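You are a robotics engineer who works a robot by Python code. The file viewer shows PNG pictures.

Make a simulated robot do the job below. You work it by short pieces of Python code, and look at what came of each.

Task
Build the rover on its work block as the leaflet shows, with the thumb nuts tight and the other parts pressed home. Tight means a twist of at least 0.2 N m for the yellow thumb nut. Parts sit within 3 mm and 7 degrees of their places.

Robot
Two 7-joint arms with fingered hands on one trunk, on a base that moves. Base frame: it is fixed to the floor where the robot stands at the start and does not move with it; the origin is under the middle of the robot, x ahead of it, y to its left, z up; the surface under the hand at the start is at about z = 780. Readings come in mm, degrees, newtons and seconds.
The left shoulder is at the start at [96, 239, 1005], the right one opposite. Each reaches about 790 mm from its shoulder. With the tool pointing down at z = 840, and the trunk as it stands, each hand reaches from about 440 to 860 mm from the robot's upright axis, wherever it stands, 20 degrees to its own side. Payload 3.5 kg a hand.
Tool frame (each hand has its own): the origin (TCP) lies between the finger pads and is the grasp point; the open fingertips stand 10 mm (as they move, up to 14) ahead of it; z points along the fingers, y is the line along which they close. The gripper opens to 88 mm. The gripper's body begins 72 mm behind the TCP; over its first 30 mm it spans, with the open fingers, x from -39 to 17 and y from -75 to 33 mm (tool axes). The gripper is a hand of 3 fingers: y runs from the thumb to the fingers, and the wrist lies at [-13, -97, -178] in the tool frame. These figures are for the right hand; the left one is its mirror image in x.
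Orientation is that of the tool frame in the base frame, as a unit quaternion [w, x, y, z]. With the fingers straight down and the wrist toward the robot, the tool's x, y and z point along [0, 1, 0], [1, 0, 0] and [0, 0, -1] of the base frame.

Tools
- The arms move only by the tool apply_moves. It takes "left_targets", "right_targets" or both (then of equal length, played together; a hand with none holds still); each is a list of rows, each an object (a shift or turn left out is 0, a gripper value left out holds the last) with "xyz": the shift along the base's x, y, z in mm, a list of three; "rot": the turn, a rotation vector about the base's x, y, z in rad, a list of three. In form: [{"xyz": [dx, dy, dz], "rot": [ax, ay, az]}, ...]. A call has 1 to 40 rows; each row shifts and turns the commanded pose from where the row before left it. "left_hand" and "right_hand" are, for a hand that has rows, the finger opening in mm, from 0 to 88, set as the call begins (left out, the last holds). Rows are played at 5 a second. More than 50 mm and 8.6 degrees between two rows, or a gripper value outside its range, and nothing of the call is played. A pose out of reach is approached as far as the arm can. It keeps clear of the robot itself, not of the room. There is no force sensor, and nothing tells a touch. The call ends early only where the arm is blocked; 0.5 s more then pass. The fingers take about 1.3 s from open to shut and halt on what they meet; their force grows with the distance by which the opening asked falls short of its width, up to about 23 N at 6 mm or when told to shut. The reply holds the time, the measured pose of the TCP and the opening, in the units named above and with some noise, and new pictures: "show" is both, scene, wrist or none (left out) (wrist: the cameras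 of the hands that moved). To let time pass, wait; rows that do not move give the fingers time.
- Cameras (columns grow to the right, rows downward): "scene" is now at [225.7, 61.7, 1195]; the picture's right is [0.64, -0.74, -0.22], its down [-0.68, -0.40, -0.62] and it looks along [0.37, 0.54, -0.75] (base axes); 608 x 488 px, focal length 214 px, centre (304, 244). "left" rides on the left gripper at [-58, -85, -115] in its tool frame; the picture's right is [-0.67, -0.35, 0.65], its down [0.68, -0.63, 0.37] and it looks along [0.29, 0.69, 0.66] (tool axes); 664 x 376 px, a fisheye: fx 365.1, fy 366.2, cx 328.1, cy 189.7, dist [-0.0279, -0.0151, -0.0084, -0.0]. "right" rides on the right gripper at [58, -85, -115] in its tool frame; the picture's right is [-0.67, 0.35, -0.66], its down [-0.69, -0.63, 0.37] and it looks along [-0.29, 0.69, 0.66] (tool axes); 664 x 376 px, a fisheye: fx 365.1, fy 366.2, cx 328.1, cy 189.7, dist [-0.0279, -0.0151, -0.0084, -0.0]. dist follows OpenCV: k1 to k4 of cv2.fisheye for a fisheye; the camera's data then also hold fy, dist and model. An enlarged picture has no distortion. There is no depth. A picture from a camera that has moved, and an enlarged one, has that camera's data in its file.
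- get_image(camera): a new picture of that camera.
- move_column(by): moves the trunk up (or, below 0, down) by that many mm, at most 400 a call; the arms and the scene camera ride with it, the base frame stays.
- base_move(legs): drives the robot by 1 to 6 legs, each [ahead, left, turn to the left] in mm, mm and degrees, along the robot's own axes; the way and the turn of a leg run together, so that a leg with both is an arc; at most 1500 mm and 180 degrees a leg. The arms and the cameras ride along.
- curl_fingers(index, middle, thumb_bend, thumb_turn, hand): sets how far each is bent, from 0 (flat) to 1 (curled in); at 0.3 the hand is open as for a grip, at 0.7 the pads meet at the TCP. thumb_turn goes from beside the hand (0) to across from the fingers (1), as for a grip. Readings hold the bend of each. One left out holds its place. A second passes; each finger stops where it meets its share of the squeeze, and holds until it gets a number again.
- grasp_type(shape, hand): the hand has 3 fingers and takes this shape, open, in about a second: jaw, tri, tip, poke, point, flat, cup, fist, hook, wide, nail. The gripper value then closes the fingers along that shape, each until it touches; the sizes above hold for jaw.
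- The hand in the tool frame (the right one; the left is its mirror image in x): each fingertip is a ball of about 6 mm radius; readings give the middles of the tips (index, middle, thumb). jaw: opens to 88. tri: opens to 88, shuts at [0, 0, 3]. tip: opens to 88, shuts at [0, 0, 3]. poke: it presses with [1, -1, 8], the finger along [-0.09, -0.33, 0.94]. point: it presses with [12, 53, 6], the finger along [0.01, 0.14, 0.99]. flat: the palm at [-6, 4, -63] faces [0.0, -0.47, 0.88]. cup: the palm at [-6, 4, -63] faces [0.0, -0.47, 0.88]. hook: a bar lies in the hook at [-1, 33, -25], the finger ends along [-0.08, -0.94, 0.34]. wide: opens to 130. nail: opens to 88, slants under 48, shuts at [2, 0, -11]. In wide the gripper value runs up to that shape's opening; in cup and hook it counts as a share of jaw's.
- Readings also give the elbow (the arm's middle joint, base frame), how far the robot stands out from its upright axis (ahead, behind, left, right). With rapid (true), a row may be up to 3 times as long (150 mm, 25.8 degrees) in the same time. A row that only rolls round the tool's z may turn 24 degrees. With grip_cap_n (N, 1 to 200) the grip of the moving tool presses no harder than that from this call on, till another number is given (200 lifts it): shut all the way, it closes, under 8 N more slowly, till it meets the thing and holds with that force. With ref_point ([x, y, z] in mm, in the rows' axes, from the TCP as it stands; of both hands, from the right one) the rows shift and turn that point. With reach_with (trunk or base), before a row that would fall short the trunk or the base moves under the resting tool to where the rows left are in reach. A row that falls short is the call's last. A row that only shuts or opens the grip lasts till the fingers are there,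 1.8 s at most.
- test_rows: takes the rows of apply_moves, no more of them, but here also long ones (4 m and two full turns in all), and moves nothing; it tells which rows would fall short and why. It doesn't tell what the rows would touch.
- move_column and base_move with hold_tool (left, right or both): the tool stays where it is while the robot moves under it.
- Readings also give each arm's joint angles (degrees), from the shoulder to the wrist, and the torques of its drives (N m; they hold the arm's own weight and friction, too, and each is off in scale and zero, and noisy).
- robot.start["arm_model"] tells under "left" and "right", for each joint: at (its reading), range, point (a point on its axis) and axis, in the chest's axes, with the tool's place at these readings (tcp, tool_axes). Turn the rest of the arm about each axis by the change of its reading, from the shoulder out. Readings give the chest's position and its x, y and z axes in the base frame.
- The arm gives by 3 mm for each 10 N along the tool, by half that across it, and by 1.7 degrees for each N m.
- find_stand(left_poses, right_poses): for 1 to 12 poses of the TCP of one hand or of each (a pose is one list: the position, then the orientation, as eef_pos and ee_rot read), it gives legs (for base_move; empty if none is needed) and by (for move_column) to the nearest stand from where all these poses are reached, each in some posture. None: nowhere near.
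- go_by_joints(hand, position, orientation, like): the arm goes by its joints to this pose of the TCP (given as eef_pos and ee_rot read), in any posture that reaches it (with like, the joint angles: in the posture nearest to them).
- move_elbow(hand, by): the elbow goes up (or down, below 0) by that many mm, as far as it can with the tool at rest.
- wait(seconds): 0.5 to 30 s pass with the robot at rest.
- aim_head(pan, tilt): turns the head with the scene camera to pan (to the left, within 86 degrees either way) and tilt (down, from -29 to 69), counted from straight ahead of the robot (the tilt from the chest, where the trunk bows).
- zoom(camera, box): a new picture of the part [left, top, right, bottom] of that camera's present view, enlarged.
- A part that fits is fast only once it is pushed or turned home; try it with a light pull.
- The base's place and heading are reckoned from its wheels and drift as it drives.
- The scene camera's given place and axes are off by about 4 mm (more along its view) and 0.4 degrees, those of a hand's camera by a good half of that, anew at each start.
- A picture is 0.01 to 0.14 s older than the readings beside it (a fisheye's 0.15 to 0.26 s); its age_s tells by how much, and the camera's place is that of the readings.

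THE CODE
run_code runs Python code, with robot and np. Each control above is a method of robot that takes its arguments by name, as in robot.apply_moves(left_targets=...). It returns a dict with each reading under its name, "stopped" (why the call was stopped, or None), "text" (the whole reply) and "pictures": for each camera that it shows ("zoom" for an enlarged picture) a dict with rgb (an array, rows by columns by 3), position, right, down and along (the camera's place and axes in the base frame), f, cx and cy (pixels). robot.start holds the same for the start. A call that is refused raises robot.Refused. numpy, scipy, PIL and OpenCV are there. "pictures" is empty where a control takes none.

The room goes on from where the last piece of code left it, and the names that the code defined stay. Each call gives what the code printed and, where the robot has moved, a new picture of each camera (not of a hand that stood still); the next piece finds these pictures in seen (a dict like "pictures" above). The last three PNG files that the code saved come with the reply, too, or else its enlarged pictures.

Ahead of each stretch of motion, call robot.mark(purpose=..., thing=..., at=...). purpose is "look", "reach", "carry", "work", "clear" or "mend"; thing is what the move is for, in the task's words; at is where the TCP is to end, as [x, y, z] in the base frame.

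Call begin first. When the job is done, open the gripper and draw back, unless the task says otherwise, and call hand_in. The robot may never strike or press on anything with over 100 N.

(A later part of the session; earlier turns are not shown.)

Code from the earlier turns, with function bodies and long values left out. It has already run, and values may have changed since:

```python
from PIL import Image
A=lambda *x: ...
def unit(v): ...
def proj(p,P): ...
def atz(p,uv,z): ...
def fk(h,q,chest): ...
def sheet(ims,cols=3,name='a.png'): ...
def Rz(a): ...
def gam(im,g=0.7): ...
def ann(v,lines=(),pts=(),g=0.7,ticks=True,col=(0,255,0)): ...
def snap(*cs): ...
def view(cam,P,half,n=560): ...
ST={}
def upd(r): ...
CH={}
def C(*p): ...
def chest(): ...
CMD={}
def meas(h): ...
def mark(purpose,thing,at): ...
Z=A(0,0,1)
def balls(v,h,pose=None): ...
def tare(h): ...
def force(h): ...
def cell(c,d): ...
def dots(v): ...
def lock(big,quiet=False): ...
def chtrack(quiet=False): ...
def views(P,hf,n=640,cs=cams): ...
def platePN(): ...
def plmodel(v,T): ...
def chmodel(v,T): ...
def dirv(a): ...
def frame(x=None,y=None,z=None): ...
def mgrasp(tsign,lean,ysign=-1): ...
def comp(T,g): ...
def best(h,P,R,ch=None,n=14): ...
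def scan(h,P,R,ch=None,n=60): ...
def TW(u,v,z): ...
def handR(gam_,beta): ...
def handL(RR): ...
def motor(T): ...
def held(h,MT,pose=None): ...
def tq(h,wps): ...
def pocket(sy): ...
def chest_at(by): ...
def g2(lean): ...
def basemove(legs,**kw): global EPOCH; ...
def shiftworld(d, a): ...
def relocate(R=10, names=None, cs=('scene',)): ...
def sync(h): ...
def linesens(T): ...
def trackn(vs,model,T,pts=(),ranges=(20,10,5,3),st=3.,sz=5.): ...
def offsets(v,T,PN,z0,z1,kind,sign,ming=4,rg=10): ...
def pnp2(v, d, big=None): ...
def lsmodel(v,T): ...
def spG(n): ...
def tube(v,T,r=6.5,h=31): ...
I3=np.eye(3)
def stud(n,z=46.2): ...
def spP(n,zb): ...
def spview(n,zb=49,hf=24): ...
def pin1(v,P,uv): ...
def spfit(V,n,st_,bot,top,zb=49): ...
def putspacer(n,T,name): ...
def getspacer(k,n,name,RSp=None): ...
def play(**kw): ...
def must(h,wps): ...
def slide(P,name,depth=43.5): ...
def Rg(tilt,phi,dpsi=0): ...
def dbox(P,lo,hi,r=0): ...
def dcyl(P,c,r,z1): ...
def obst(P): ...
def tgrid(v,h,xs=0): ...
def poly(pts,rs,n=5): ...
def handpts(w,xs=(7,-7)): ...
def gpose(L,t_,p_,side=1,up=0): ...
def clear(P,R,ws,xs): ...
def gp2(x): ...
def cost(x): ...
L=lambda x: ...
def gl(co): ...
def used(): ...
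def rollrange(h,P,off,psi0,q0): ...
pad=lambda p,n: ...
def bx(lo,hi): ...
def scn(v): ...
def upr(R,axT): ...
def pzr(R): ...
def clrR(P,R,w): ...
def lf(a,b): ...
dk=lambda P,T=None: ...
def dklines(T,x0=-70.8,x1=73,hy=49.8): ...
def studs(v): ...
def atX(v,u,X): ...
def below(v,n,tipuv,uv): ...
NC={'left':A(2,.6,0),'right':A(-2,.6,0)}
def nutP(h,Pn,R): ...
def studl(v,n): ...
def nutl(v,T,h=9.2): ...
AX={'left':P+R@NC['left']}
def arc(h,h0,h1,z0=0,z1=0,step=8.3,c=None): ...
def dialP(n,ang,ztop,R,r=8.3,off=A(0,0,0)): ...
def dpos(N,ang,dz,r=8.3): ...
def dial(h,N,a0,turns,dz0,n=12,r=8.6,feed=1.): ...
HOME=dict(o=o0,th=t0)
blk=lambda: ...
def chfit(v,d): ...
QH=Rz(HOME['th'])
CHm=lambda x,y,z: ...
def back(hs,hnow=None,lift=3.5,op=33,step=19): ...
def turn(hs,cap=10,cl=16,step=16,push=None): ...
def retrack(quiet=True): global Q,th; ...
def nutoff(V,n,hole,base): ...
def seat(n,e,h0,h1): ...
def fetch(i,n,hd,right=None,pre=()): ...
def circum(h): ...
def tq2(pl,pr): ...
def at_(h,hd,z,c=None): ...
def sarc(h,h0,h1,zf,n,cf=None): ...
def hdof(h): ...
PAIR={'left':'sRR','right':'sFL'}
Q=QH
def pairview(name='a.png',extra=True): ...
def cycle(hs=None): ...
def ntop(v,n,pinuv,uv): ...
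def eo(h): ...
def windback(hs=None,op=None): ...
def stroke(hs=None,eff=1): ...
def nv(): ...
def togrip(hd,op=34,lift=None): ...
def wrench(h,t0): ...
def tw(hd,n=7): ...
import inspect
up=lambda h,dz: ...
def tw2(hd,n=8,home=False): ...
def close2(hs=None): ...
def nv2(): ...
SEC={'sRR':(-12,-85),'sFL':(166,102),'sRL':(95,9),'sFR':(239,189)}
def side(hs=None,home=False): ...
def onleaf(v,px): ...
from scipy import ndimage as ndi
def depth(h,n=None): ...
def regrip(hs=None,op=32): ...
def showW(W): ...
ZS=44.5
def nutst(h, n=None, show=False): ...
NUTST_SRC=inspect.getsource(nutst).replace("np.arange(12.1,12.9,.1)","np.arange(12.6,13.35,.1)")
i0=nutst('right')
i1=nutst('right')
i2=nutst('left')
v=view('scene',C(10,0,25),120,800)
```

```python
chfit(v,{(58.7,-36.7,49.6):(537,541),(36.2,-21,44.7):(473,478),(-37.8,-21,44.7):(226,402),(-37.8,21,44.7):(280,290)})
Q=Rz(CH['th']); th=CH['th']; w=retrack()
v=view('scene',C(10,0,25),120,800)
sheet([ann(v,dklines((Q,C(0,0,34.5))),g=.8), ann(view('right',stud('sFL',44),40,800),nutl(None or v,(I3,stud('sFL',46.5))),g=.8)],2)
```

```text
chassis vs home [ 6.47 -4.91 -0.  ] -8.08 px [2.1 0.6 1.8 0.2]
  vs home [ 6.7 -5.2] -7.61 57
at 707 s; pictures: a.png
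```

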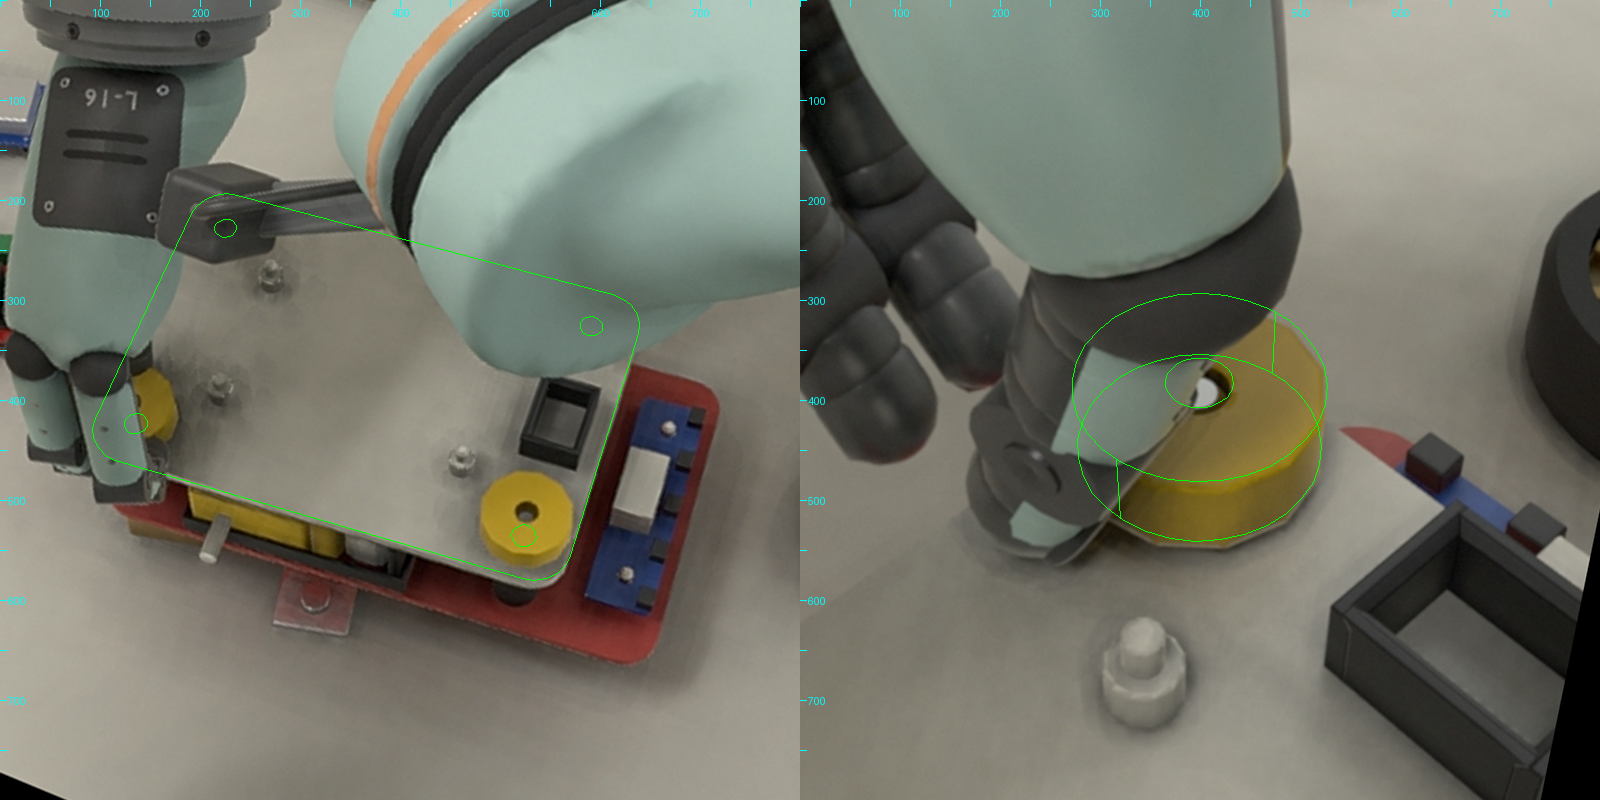

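```python
mark('mend','chassis',stud('sFL',45))
play(left=[up('left',1),up('left',5),up('left',7)],right=[up('right',3),up('right',9),up('right',14)],lh=26,quiet=True)
sync('right'); sync('left'); snap(); retrack(); dth=CH['th']-HOME['th']; ZS=45
kw={}; c0=CMD['right'][0]-(at_('right',hdof('right'),50)[0]-AX['right'])
AX['left']=stud('sRR',0); AX['right']=stud('sFL',0); a=-12+dth; b=142+dth
kw['left']=sarc('left',hdof('left'),a,lambda t:54-2*t*t,7)+[at_('left',a,z_) for z_ in (49,46,ZS,ZS,ZS)]
kw['right']=sarc('right',hdof('right'),b,lambda t:59-2*t*t,7,cf=lambda t:c0+(AX['right']-c0)*t)+[at_('right',b,z_) for z_ in (53,48,ZS,ZS,ZS)]
play(**kw,lh=32,rh=32,rapid=True,quiet=True)
snap(); sheet([nutst('left'),nutst('right')],2)
```

```text
sync right [-0.03  0.5  -0.22] read [-1.41 -0.71 -0.9 ]
sync left [-0.26  0.36 -0.32] read [-0.65  1.2   1.3 ]
  vs home [ 7.8 -7. ] -9.59 56
sRR depth 0.80 corner 18 R 13.0 hand -22 score 121
sFL depth 0.22 corner 28 R 12.8 hand 132 score 119
at 711 s; pictures: scene, right, left, a.png
```

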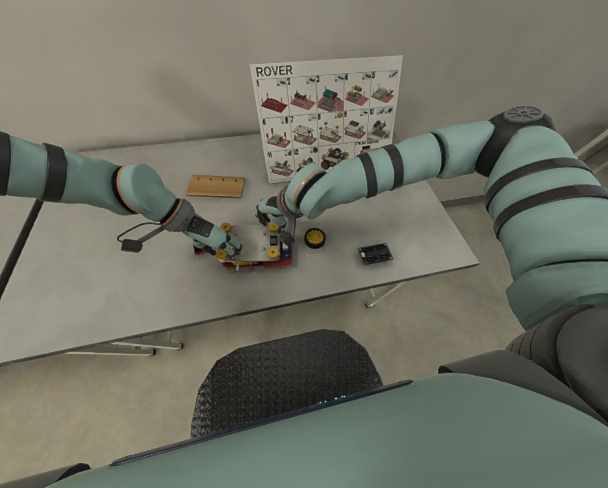

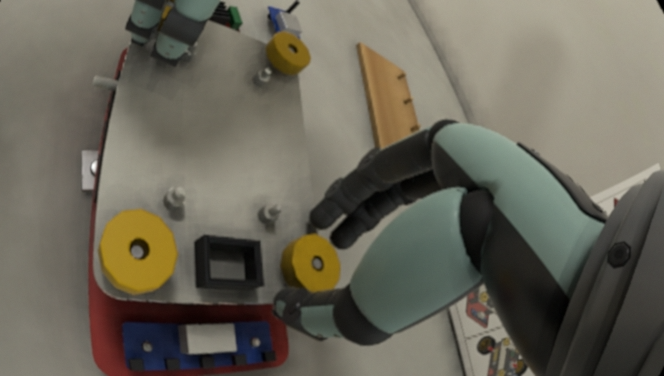

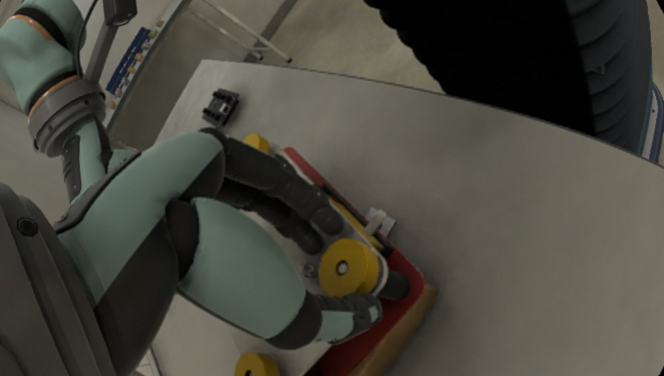

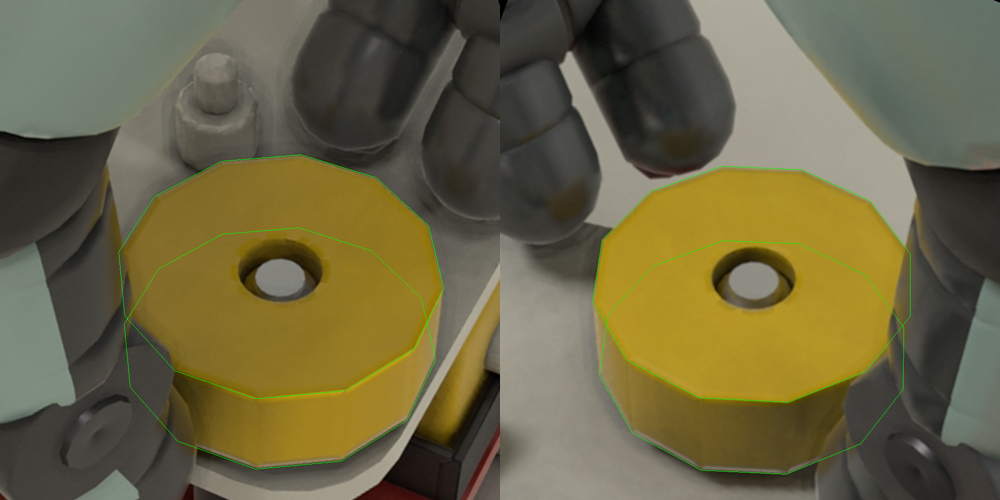

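```python
close2()
tw2({'left':-50,'right':142},n=6,home=True); snap(); retrack(); i0=nutst('left'); i1=nutst('right')
mark('work','thumb nuts',CMD['right'][0])
tw2({'left':-85,'right':122},n=5,home=True); snap(); retrack(); i2=nutst('left'); i3=nutst('right')
sheet([i0,i1,i2,i3],2)
```

```text
left [[-5.6, 15.5, 2.7], [9.3, 12.9, 1.7], [0.2, -15.2, 1.8]] [0.25, -0.07, 0.0]
right [[7.5, 12.2, 2.3], [-9.0, 17.9, 2.5], [-0.7, -13.8, 1.1]] [-0.22, 0.71, 0.12]
left (array([-2.7 , -0.99,  0.1 , -0.01]), np.float64(0.07)) [[-3.2, 15.7, 3.6], [8.6, 14.3, 2.5], [-1.0, -15.1, 1.5]] [ 0.11 -0.03  0.16] [0.07, 0.14, -0.02]
right (array([ 1.98,  2.89,  0.58, -0.05]), np.float64(0.08)) [[7.5, 12.2, 2.3], [-9.0, 17.9, 2.5], [0.7, -13.2, 1.4]] [0.04 0.23 0.1 ] [-0.35, 0.26, 0.12]
  vs home [0.  0.9] 1.46 43
sRR depth 0.72 corner 17 R 13.2 hand -50 score 65
sFL depth 0.29 corner 27 R 12.7 hand 142 score 58
left (array([-9.19, -3.29,  3.23,  0.07]), np.float64(0.07)) [[-4.1, 14.4, 2.5], [8.2, 13.5, 1.8], [3.2, -16.0, 2.0]] [-0.25  0.03 -0.22] [-0.12, 1.25, 0.27]
right (array([10.24,  5.42,  1.14, -0.03]), np.float64(0.08)) [[3.5, 5.7, 0.0], [-8.8, 8.9, 1.1], [8.6, -1.1, -1.3]] [0.4  0.47 0.26] [-0.99, -1.53, -0.22]
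  vs home [4.8 0.5] -3.61 59
sRR depth 0.61 corner 11 R 12.9 hand -85 score 66
sFL depth 2.12 corner 1 R 13.1 hand 122 score 1
at 716 s; pictures: scene, right, left, a.png
```

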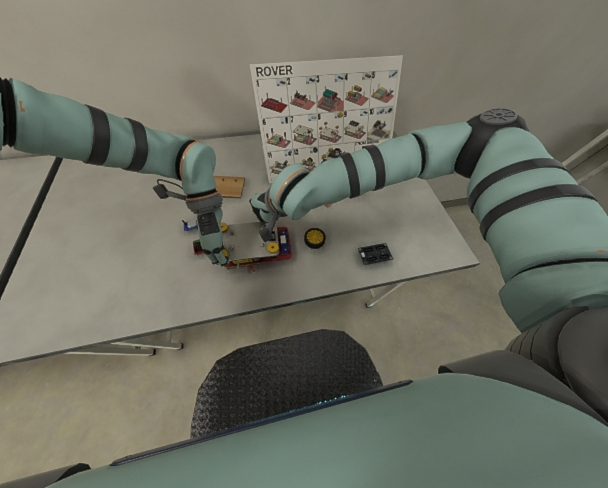

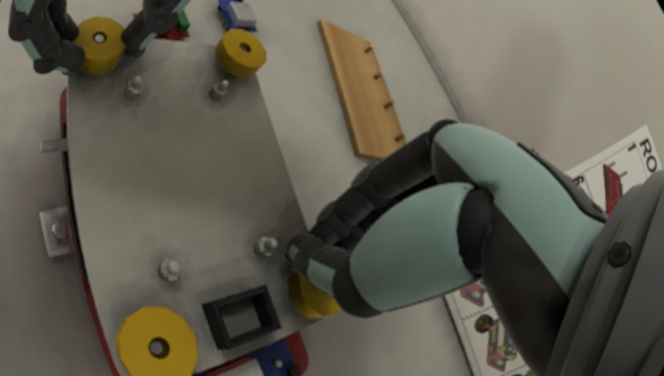

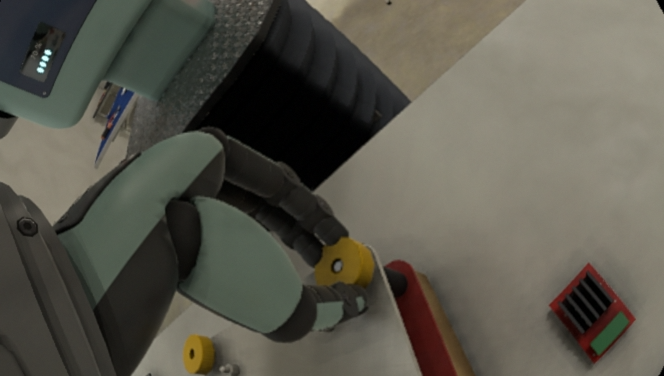

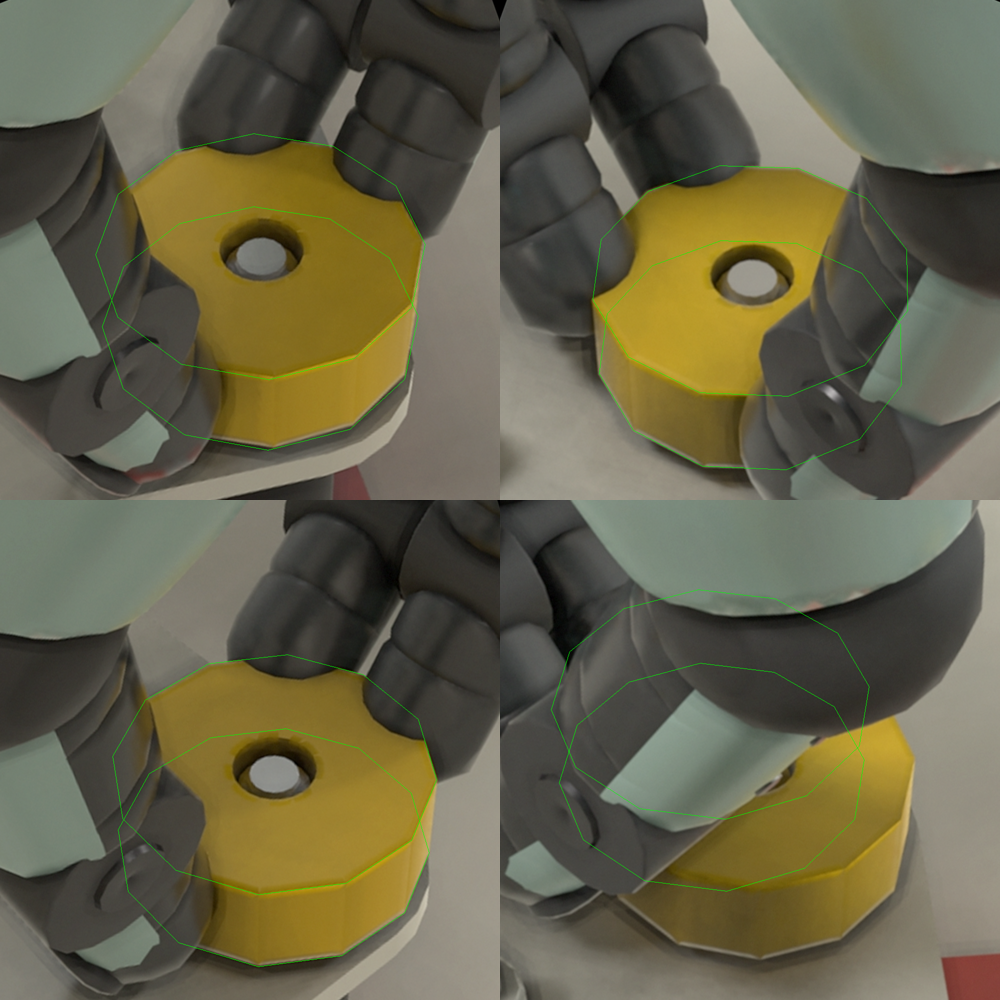

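```python
play(left=[up('left',0),up('left',2)],right=[CMD['right']]*2,lh=27,quiet=True)
P,R=CMD['right']
play(left=[up('left',2),up('left',4),up('left',5)],right=[(P+R@A(2,0,0)+3*Z,R),(P+R@A(3,0,0)+9*Z,R),(P+R@A(3,0,0)+14*Z,R)],quiet=True)
sync('right'); sync('left'); snap(); retrack(); dth=CH['th']-HOME['th']
c0=CMD['right'][0]-(at_('right',hdof('right'),50)[0]-AX['right'])
NC['right']=A(0.3,-0.4,0)
kw={}; AX['left']=stud('sRR',0); AX['right']=stud('sFL',0); a=-12+dth; b=140+dth
kw['left']=sarc('left',hdof('left'),a,lambda t:54-2*t*t,7)+[at_('left',a,z_) for z_ in (49,46,ZS,ZS,ZS)]
kw['right']=sarc('right',hdof('right'),b,lambda t:59-2*t*t,7,cf=lambda t:c0+(AX['right']-c0)*t)+[at_('right',b,z_) for z_ in (53,48,ZS,ZS,ZS)]
play(**kw,lh=32,rh=33,rapid=True,quiet=True)
snap(); retrack(); sheet([nutst('left'),nutst('right')],2)
p,R,J,_=fk('right',ST['right_joint angles'],chest()); print((R.T@J[3:,4:]).round(2).T,(R.T@J[:3,4:]).round(0).T)
```

```text
sync right [ 0.49  0.18 -0.45] read [0.06 0.48 1.13]
sync left [0.19 0.01 0.08] read [-0.87 -0.12  1.  ]
  vs home [8.5 3.5] -7.96 18
  vs home [17.3  3.2] -8.57 55
sRR depth 0.62 corner 11 R 13.1 hand -20 score 91
sFL depth 0.30 corner 27 R 12.7 hand 132 score 87
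[[ 0.67  0.7   0.26]
 [-0.22  0.97 -0.1 ]
 [ 0.    0.6   0.8 ]] [[  99. -116.   56.]
 [ 183.   38.  -34.]
 [  30.   10.   -8.]]
at 722 s; pictures: scene, right, left, a.png
```

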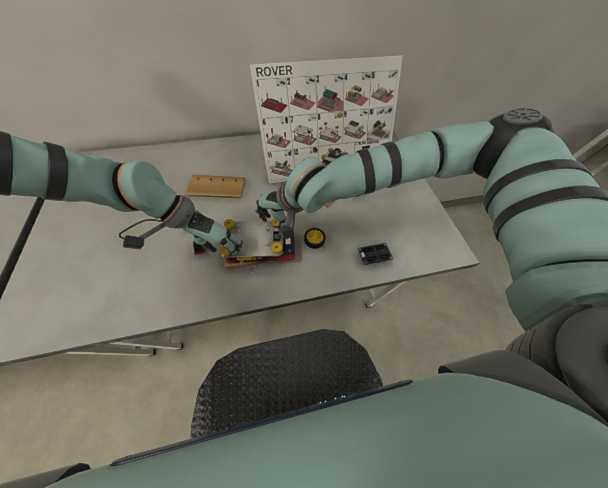

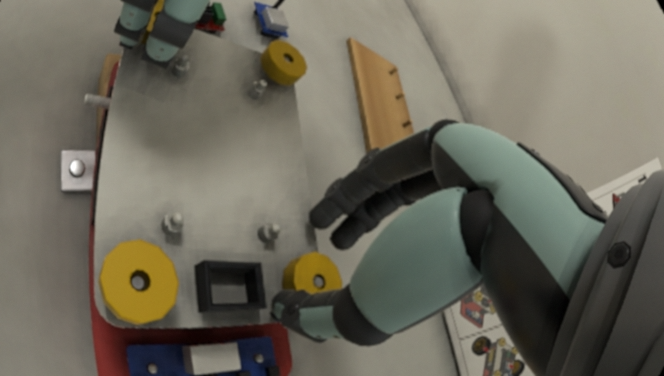

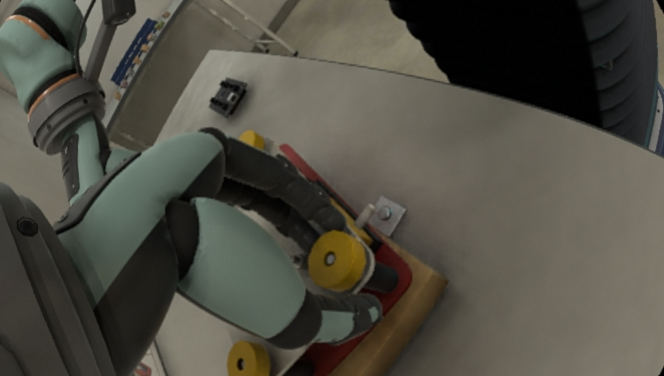

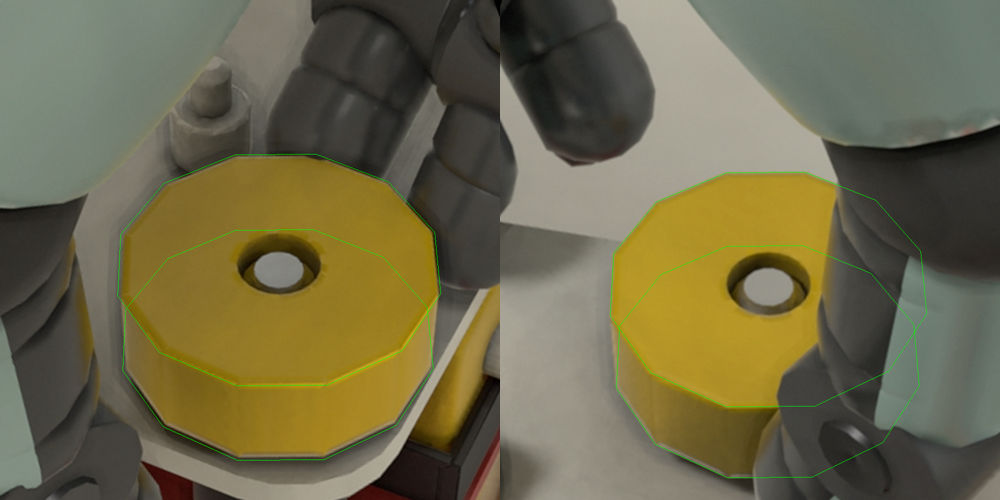

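```python
mark('mend','chassis',CHm(58.7,36.7,45))
kw={}
for h in PAIR:
    c0=AX[h].copy(); AX[h]=stud(PAIR[h],0); kw[h]=[at_(h,hdof(h),ZS,c0+(AX[h]-c0)*t) for t in (.4,.85,1,1)]
play(**kw,quiet=True); snap(); retrack(); i0=[nutst('left'),nutst('right')]
close2()
tw2({'left':-50,'right':140},n=7,home=True); snap(); retrack()
sheet(i0+[nutst('left'),nutst('right')],2)
```

```text
vs home [17.   3.5] -8.6 44
sRR depth 0.62 corner 11 R 13.0 hand -20 score 111
sFL depth 0.19 corner 27 R 12.7 hand 132 score 109
left [[-6.0, 16.1, 3.2], [9.5, 14.1, 2.5], [0.6, -14.1, 2.4]] [0.35, 0.21, 0.06]
right [[5.2, 14.6, 3.2], [-10.4, 14.7, 2.8], [-0.8, -15.0, 1.8]] [-0.35, 0.15, -0.04]
left (array([-1.62,  0.94,  0.01, -0.  ]), np.float64(0.07)) [[-4.0, 15.4, 3.5], [10.2, 14.6, 1.6], [-0.2, -15.4, 2.0]] [0.03 0.11 0.28] [0.16, 0.0, -0.02]
right (array([ 1.06, -1.04,  1.56, -0.  ]), np.float64(0.08)) [[5.2, 14.6, 3.2], [-10.1, 14.6, 2.2], [0.0, -14.9, 1.5]] [ 0.19  0.43 -0.33] [-0.06, 0.44, 0.06]
  vs home [17.   1.1] 0.78 15
sRR depth 0.77 corner 10 R 12.6 hand -50 score 1
sFL depth 1.78 corner 27 R 12.7 hand 140 score 7
at 726 s; pictures: scene, right, left, a.png
```

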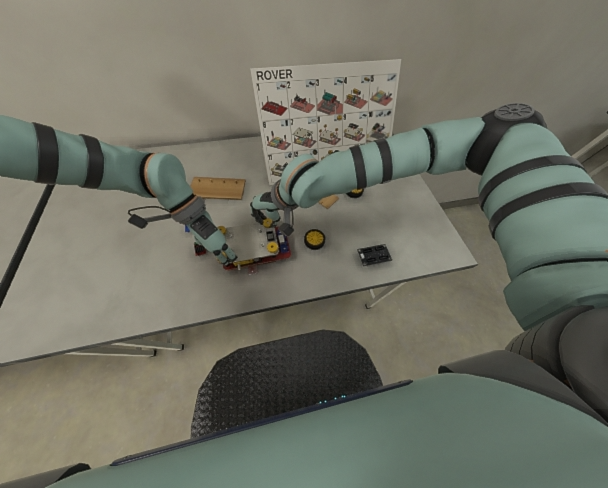

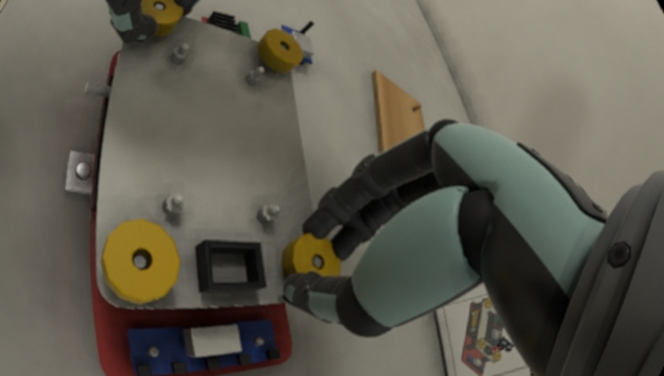

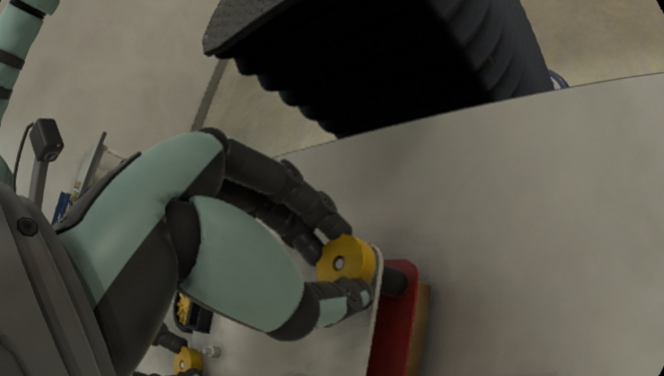

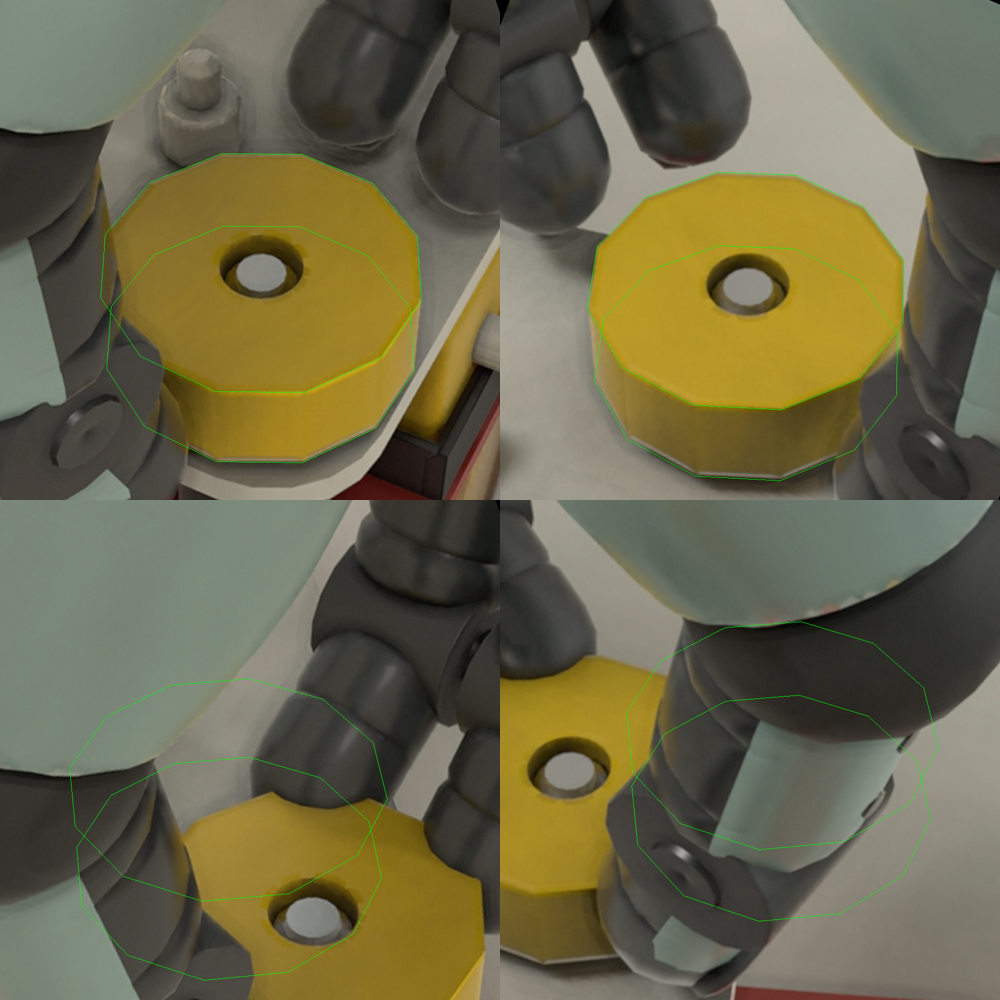

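```python
def gohome_est():
    global Q,th
    CH['o']=HOME['o'].copy(); CH['th']=HOME['th']; Q=QH; retrack()
gohome_est(); ims=[nutst('right')]
mark('work','thumb nuts',CMD['right'][0])
for a,b in ((-68,134),(-86,128)):
    tw2({'left':a,'right':b},n=4,home=True); snap(); retrack(); ims.append(nutst('right'))
ims.append(nutst('left')); sheet(ims,2)
```

```text
vs home [0.7 1. ] 0.73 46
sFL depth 0.32 corner 27 R 12.7 hand 140 score 66
left (array([-1.26,  0.43,  2.78,  0.  ]), np.float64(0.07)) [[-4.8, 15.4, 2.1], [10.2, 14.6, 1.6], [0.5, -14.6, 2.3]] [0.26 0.01 0.32] [0.47, 0.41, 0.04]
right (array([ 0.54, -0.51,  1.97, -0.13]), np.float64(0.08)) [[6.5, 14.6, 2.5], [-9.7, 14.6, 3.3], [-1.5, -15.5, 1.7]] [0.16 0.2  0.06] [-0.24, 0.31, 0.12]
  vs home [0.6 2.5] 0.16 45
sFL depth 0.29 corner 27 R 12.7 hand 134 score 59
left (array([-2.78, -1.31,  3.23, -0.03]), np.float64(0.07)) [[-3.4, 15.0, 3.1], [10.7, 12.6, 1.5], [-0.1, -14.8, 1.8]] [ 0.    0.   -0.05] [0.47, 0.74, 0.06]
right (array([ 0.82,  1.06,  1.04, -0.1 ]), np.float64(0.08)) [[5.2, 13.9, 2.9], [-9.9, 15.0, 2.1], [-1.5, -15.5, 1.7]] [0.38 0.49 0.13] [-0.52, 0.07, 0.06]
  vs home [-0.2  1.8] -0.29 52
sFL depth 0.30 corner 26 R 12.8 hand 128 score 65
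sRR depth 0.44 corner 28 R 12.9 hand -86 score 59
at 729 s; pictures: scene, right, left, a.png
```

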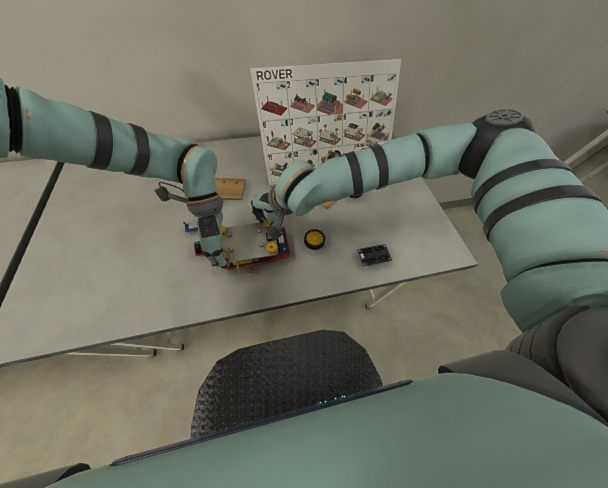

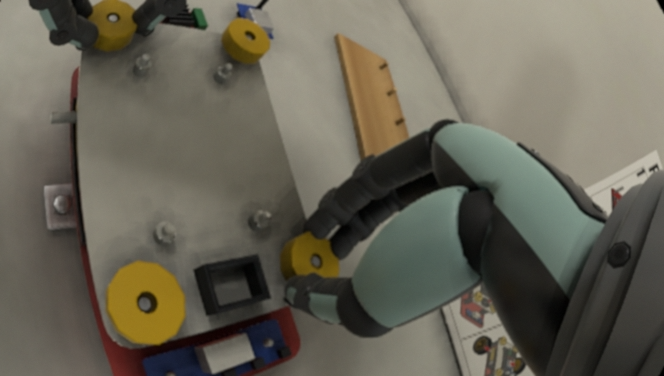

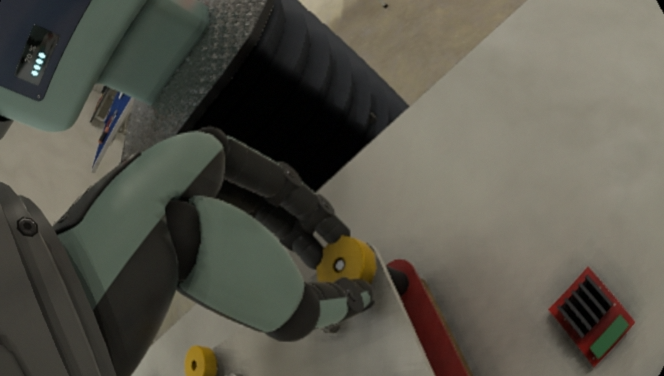

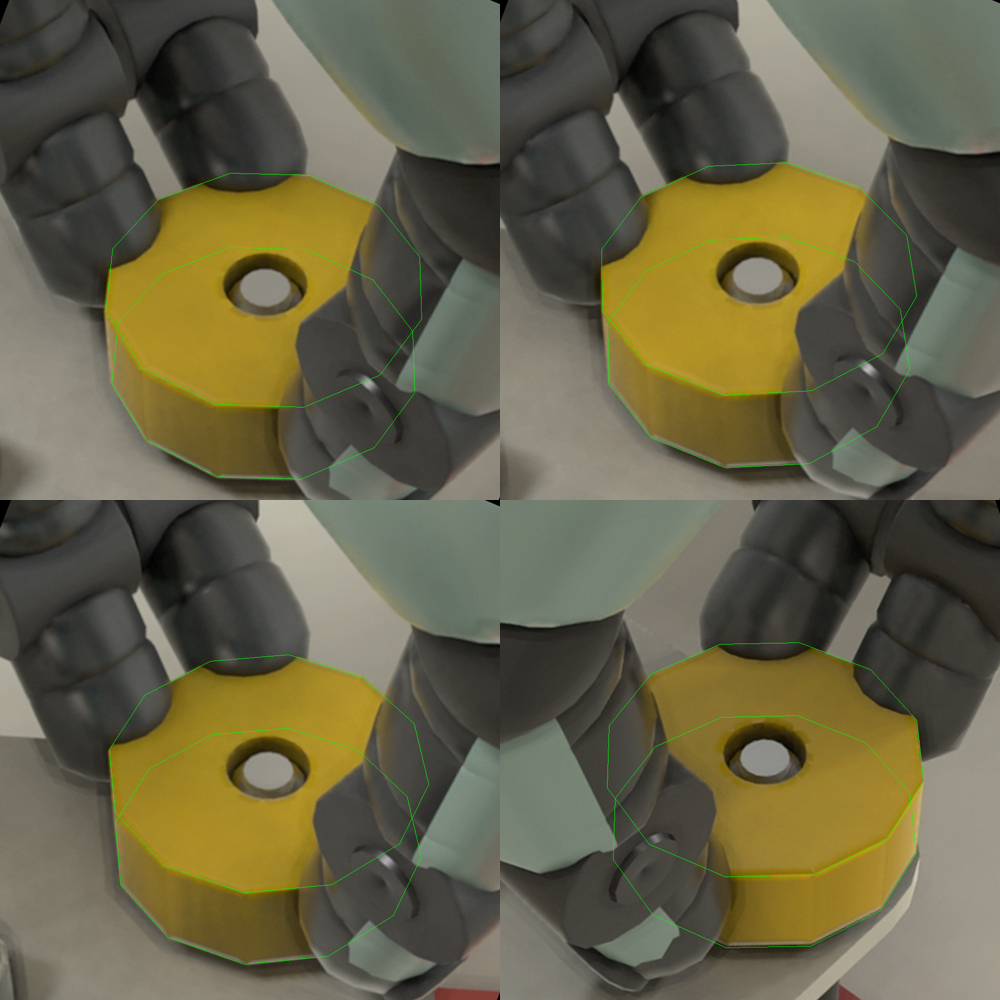

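```python
h='right'; tare(h); P,R=CMD[h]; v0=view(h,stud('sFL',47),20,500)
play(right=[(P-2.5*Z,R),(P-5*Z,R),(P-7*Z,R)],quiet=True); force(h); print(meas(h)[0]-P); snap(h); v1=view(h,stud('sFL',47),20,500)
upd(robot.wait(seconds=0.7)); force(h); print(meas(h)[0]-P); snap(h); v2=view(h,stud('sFL',47),20,500)
sheet([ann(v,[(l,(255,0,255)) for l in balls(v,h)] if v is v2 else [],g=.8) for v in (v0,v1,v2)],3)
```

```text
push(chassis axes) [  0.9  -2.  -13.5] moved [-0.14 -1.17 -1.19] asked [ 0.  0. -7.] tips [[5.2, 13.9, 2.9], [-8.3, 14.3, 2.5], [-1.5, -15.5, 1.7]]
[ 0.1  -0.08 -1.52]
  push(chassis axes) [  0.1  -1.2 -14.1] moved [ 0.44 -0.87 -1.18] asked [ 0.  0. -7.] tips [[5.2, 13.9, 2.9], [-8.3, 14.3, 2.5], [-1.5, -15.5, 1.7]]
[ 0.2  -0.18 -1.62]
at 731 s; pictures: scene, a.png
```

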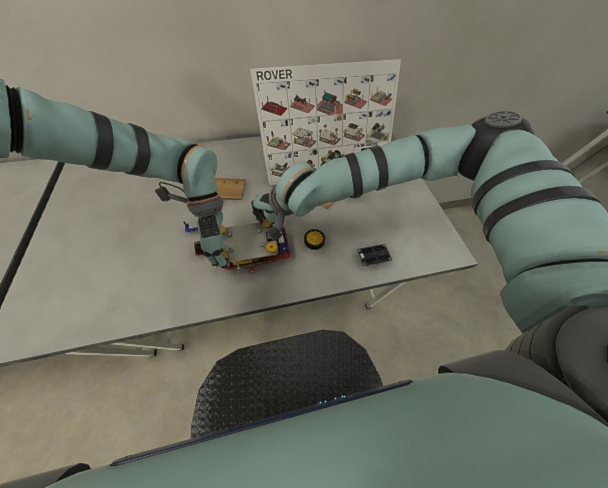

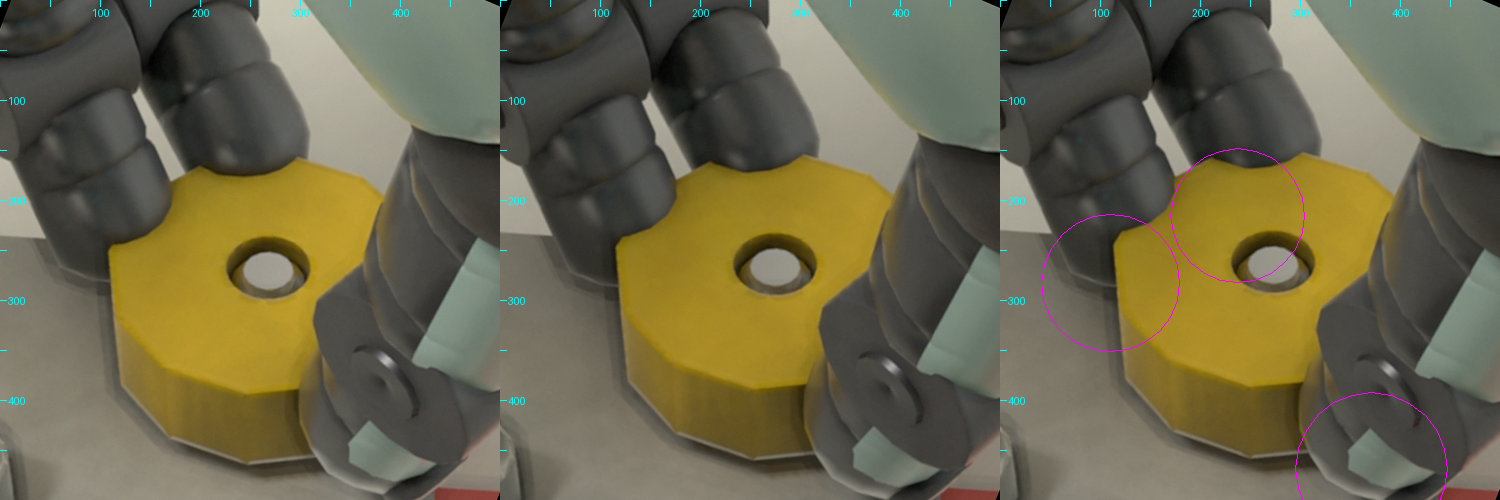

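```python
play(right=[(P-3*Z,R),(P,R),(P,R)],quiet=True); force(h)
r=robot.get_image(camera='right'); print(list(r.keys())); print(r['text'][:300])
def raw(h): 
    z=robot.zoom(camera=h,box=[265,195,395,325] if h=='right' else [285,195,415,325])['pictures']['zoom']['rgb']; return np.array(Image.fromarray(gam(z,.7)).resize((520,520)))
RW=[raw(h)]; nutst(h); print(ST['right_joint torques'])
tw2({'right':119},n=4,home=True); snap(); retrack(); nutst(h); RW.append(raw(h)); print(ST['right_joint torques'])
sheet(RW,2)
```

```text
push(chassis axes) [-1.3 -0.1 -1.3] moved [-1.56 -0.85  0.77] asked [0. 0. 0.] tips [[5.2, 13.9, 2.9], [-8.3, 14.3, 2.5], [-0.4, -16.3, 2.2]]
['stopped', 'text', 'taken', 'pictures']
taken
sFL depth 0.31 corner 26 R 12.7 hand 128 score 62
[12.14, 4.77, 7.24, 1.2, -0.5, 0.31, 0.1]
right (array([-1.45, -0.08, -1.26, -0.26]), np.float64(0.08)) [[5.2, 13.9, 2.9], [-8.3, 14.3, 2.5], [-0.4, -16.3, 2.2]] [0.27 0.39 0.36] [-0.25, 0.24, 0.17]
  vs home [-0.1  0.8] -0.8 56
sFL depth 0.31 corner 19 R 12.8 hand 119 score 66
[12.1, 3.52, 6.97, 1.39, -0.25, 0.24, 0.17]
at 733 s; pictures: scene, right, a.png
```

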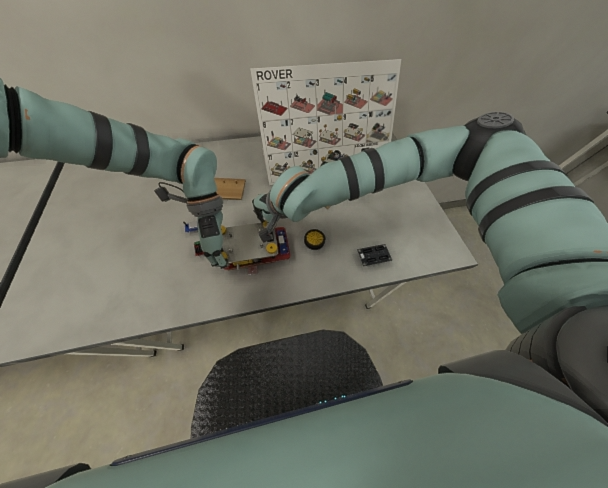

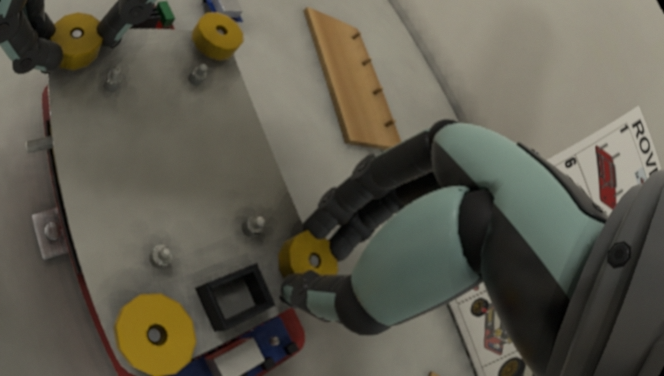

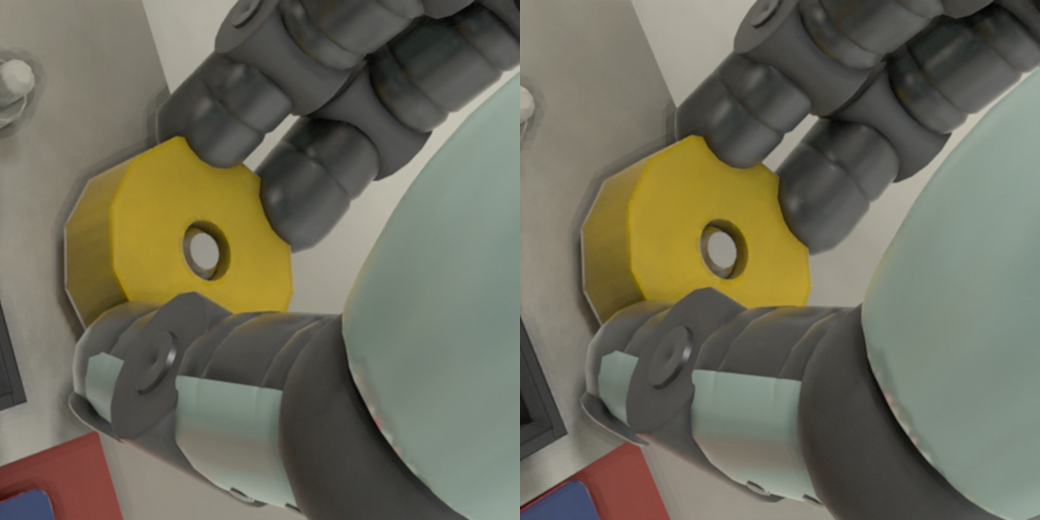

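```python
tw2({'right':110},n=4,home=True); snap(); retrack(); nutst(h); RW.append(raw(h)); print(ST['right_joint torques'])
sheet(RW[-2:],2)
```

```text
right (array([-1.56,  1.91, -2.24, -0.37]), np.float64(0.08)) [[5.2, 13.9, 2.9], [-9.7, 13.0, 2.2], [-1.3, -16.0, 2.2]] [0.14 0.31 0.32] [-0.59, -0.11, 0.2]
  vs home [-0.3  0.9] -0.48 54
sFL depth 0.28 corner 12 R 12.6 hand 110 score 51
[12.4, 3.9, 6.66, 0.64, -0.59, -0.11, 0.2]
at 734 s; pictures: scene, right, a.png
```

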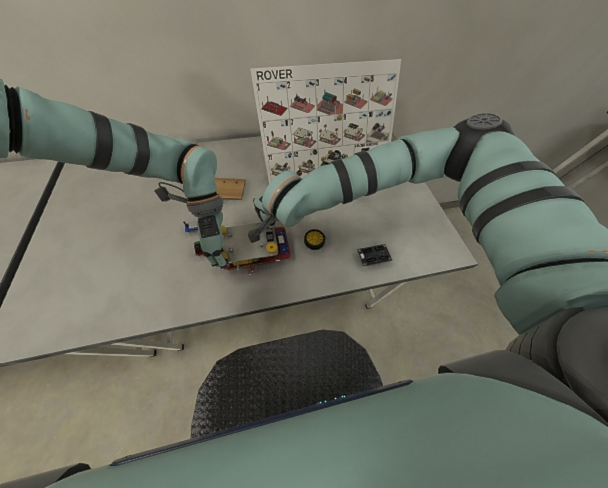

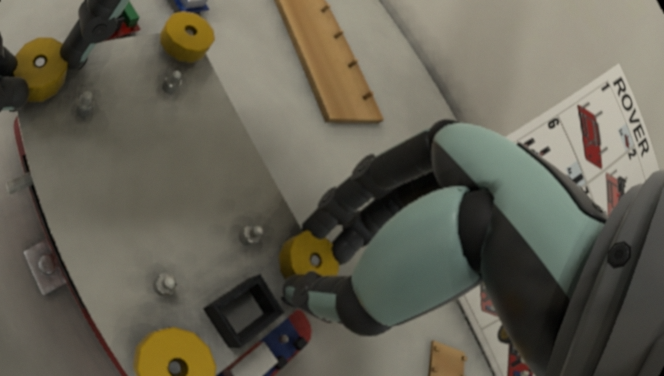

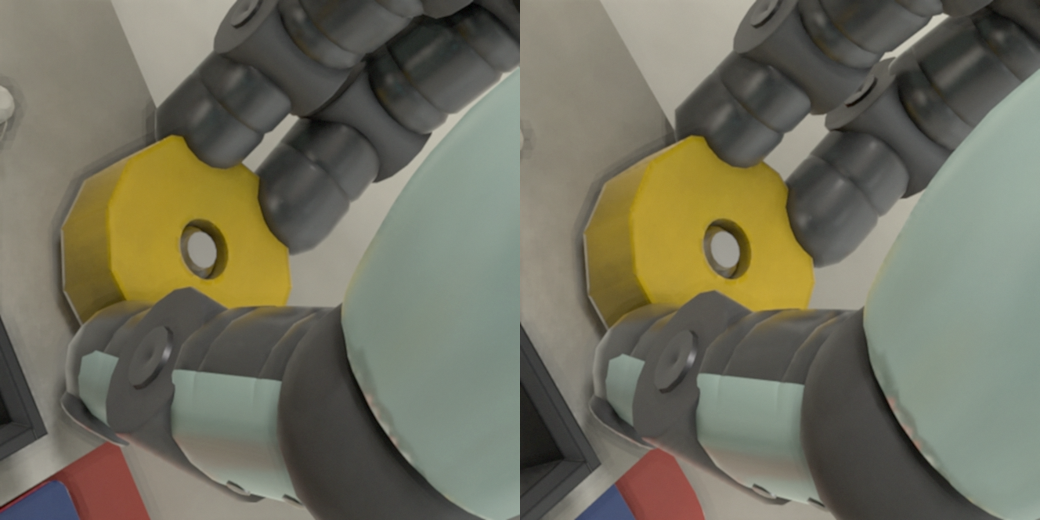

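```python
TL=A(ST['right_joint torques'])
play(left=[CMD['left']]*2,right=[CMD['right']]*2,lh=26,rh=26,quiet=True)
TU=A(ST['right_joint torques']); print(TU); ST['right_joint torques']=L(TL); print('loaded-unloaded',wrench('right',TU)); ST['right_joint torques']=L(TU)
snap(); retrack(); SEC['sFL']=(156,110); kw={}
for h in PAIR:
    a=SEC[PAIR[h]][0]; AX[h]=stud(PAIR[h],0)
    kw[h]=[up(h,3)]+sarc(h,hdof(h),a,lambda t:ZS+6+3*np.sin(np.pi*t)-2*t*t,6)+[at_(h,a,ZS)]*2
play(**kw,lh=32,rh=32,rapid=True,quiet=True)
TF={h:A(ST[h+'_joint torques']) for h in PAIR}; print(TF)
close2(); snap(); retrack(); nutst('left'); nutst('right')
tw2({'left':-42,'right':136},n=5); snap(); retrack(); nutst('left'); nutst('right')
sheet([raw('left'),raw('right')],2)
```

```text
[12.06  3.85  6.06  1.78 -0.19  0.08 -0.01]
loaded-unloaded (array([-1.79,  2.84, -0.79, -0.27]), np.float64(0.08))
  vs home [-0.3  1. ] -0.47 60
{'left': array([12.19,  2.07,  4.27, -0.6 ,  0.12,  0.07,  0.03]), 'right': array([12.48,  4.93,  6.46,  1.43, -0.02,  0.39, -0.02])}
left [[-5.1, 13.9, 2.3], [9.0, 14.4, 1.6], [-1.4, -15.0, 2.3]] [0.26, -0.11, 0.02]
right [[5.9, 13.6, 3.2], [-10.5, 12.7, 3.5], [-1.4, -17.7, 2.8]] [0.13, 0.87, -0.02]
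  vs home [2.2 1.1] 0.06 57
sRR depth 0.40 corner 26 R 13.2 hand -12 score 47
sFL depth 0.27 corner 13 R 12.8 hand 156 score 91
left (array([ 0.32, -2.66,  1.94, -0.14]), np.float64(0.08)) [[-5.5, 14.0, 2.5], [8.8, 13.7, 1.7], [-2.6, -14.9, 1.7]] [0.04 0.23 0.39] [0.59, 0.47, -0.01]
right (array([-1.73,  2.12, -1.75, -0.46]), np.float64(0.08)) [[6.3, 12.3, 2.0], [-8.9, 13.7, 2.9], [-5.9, -17.8, 1.3]] [0.21 0.42 0.06] [-0.35, 0.49, 0.21]
  vs home [0.9 1.8] -0.38 47
sRR depth 0.42 corner 6 R 13.0 hand -42 score 55
sFL depth 0.29 corner 13 R 12.8 hand 136 score 80
at 741 s; pictures: scene, right, left, a.png
```

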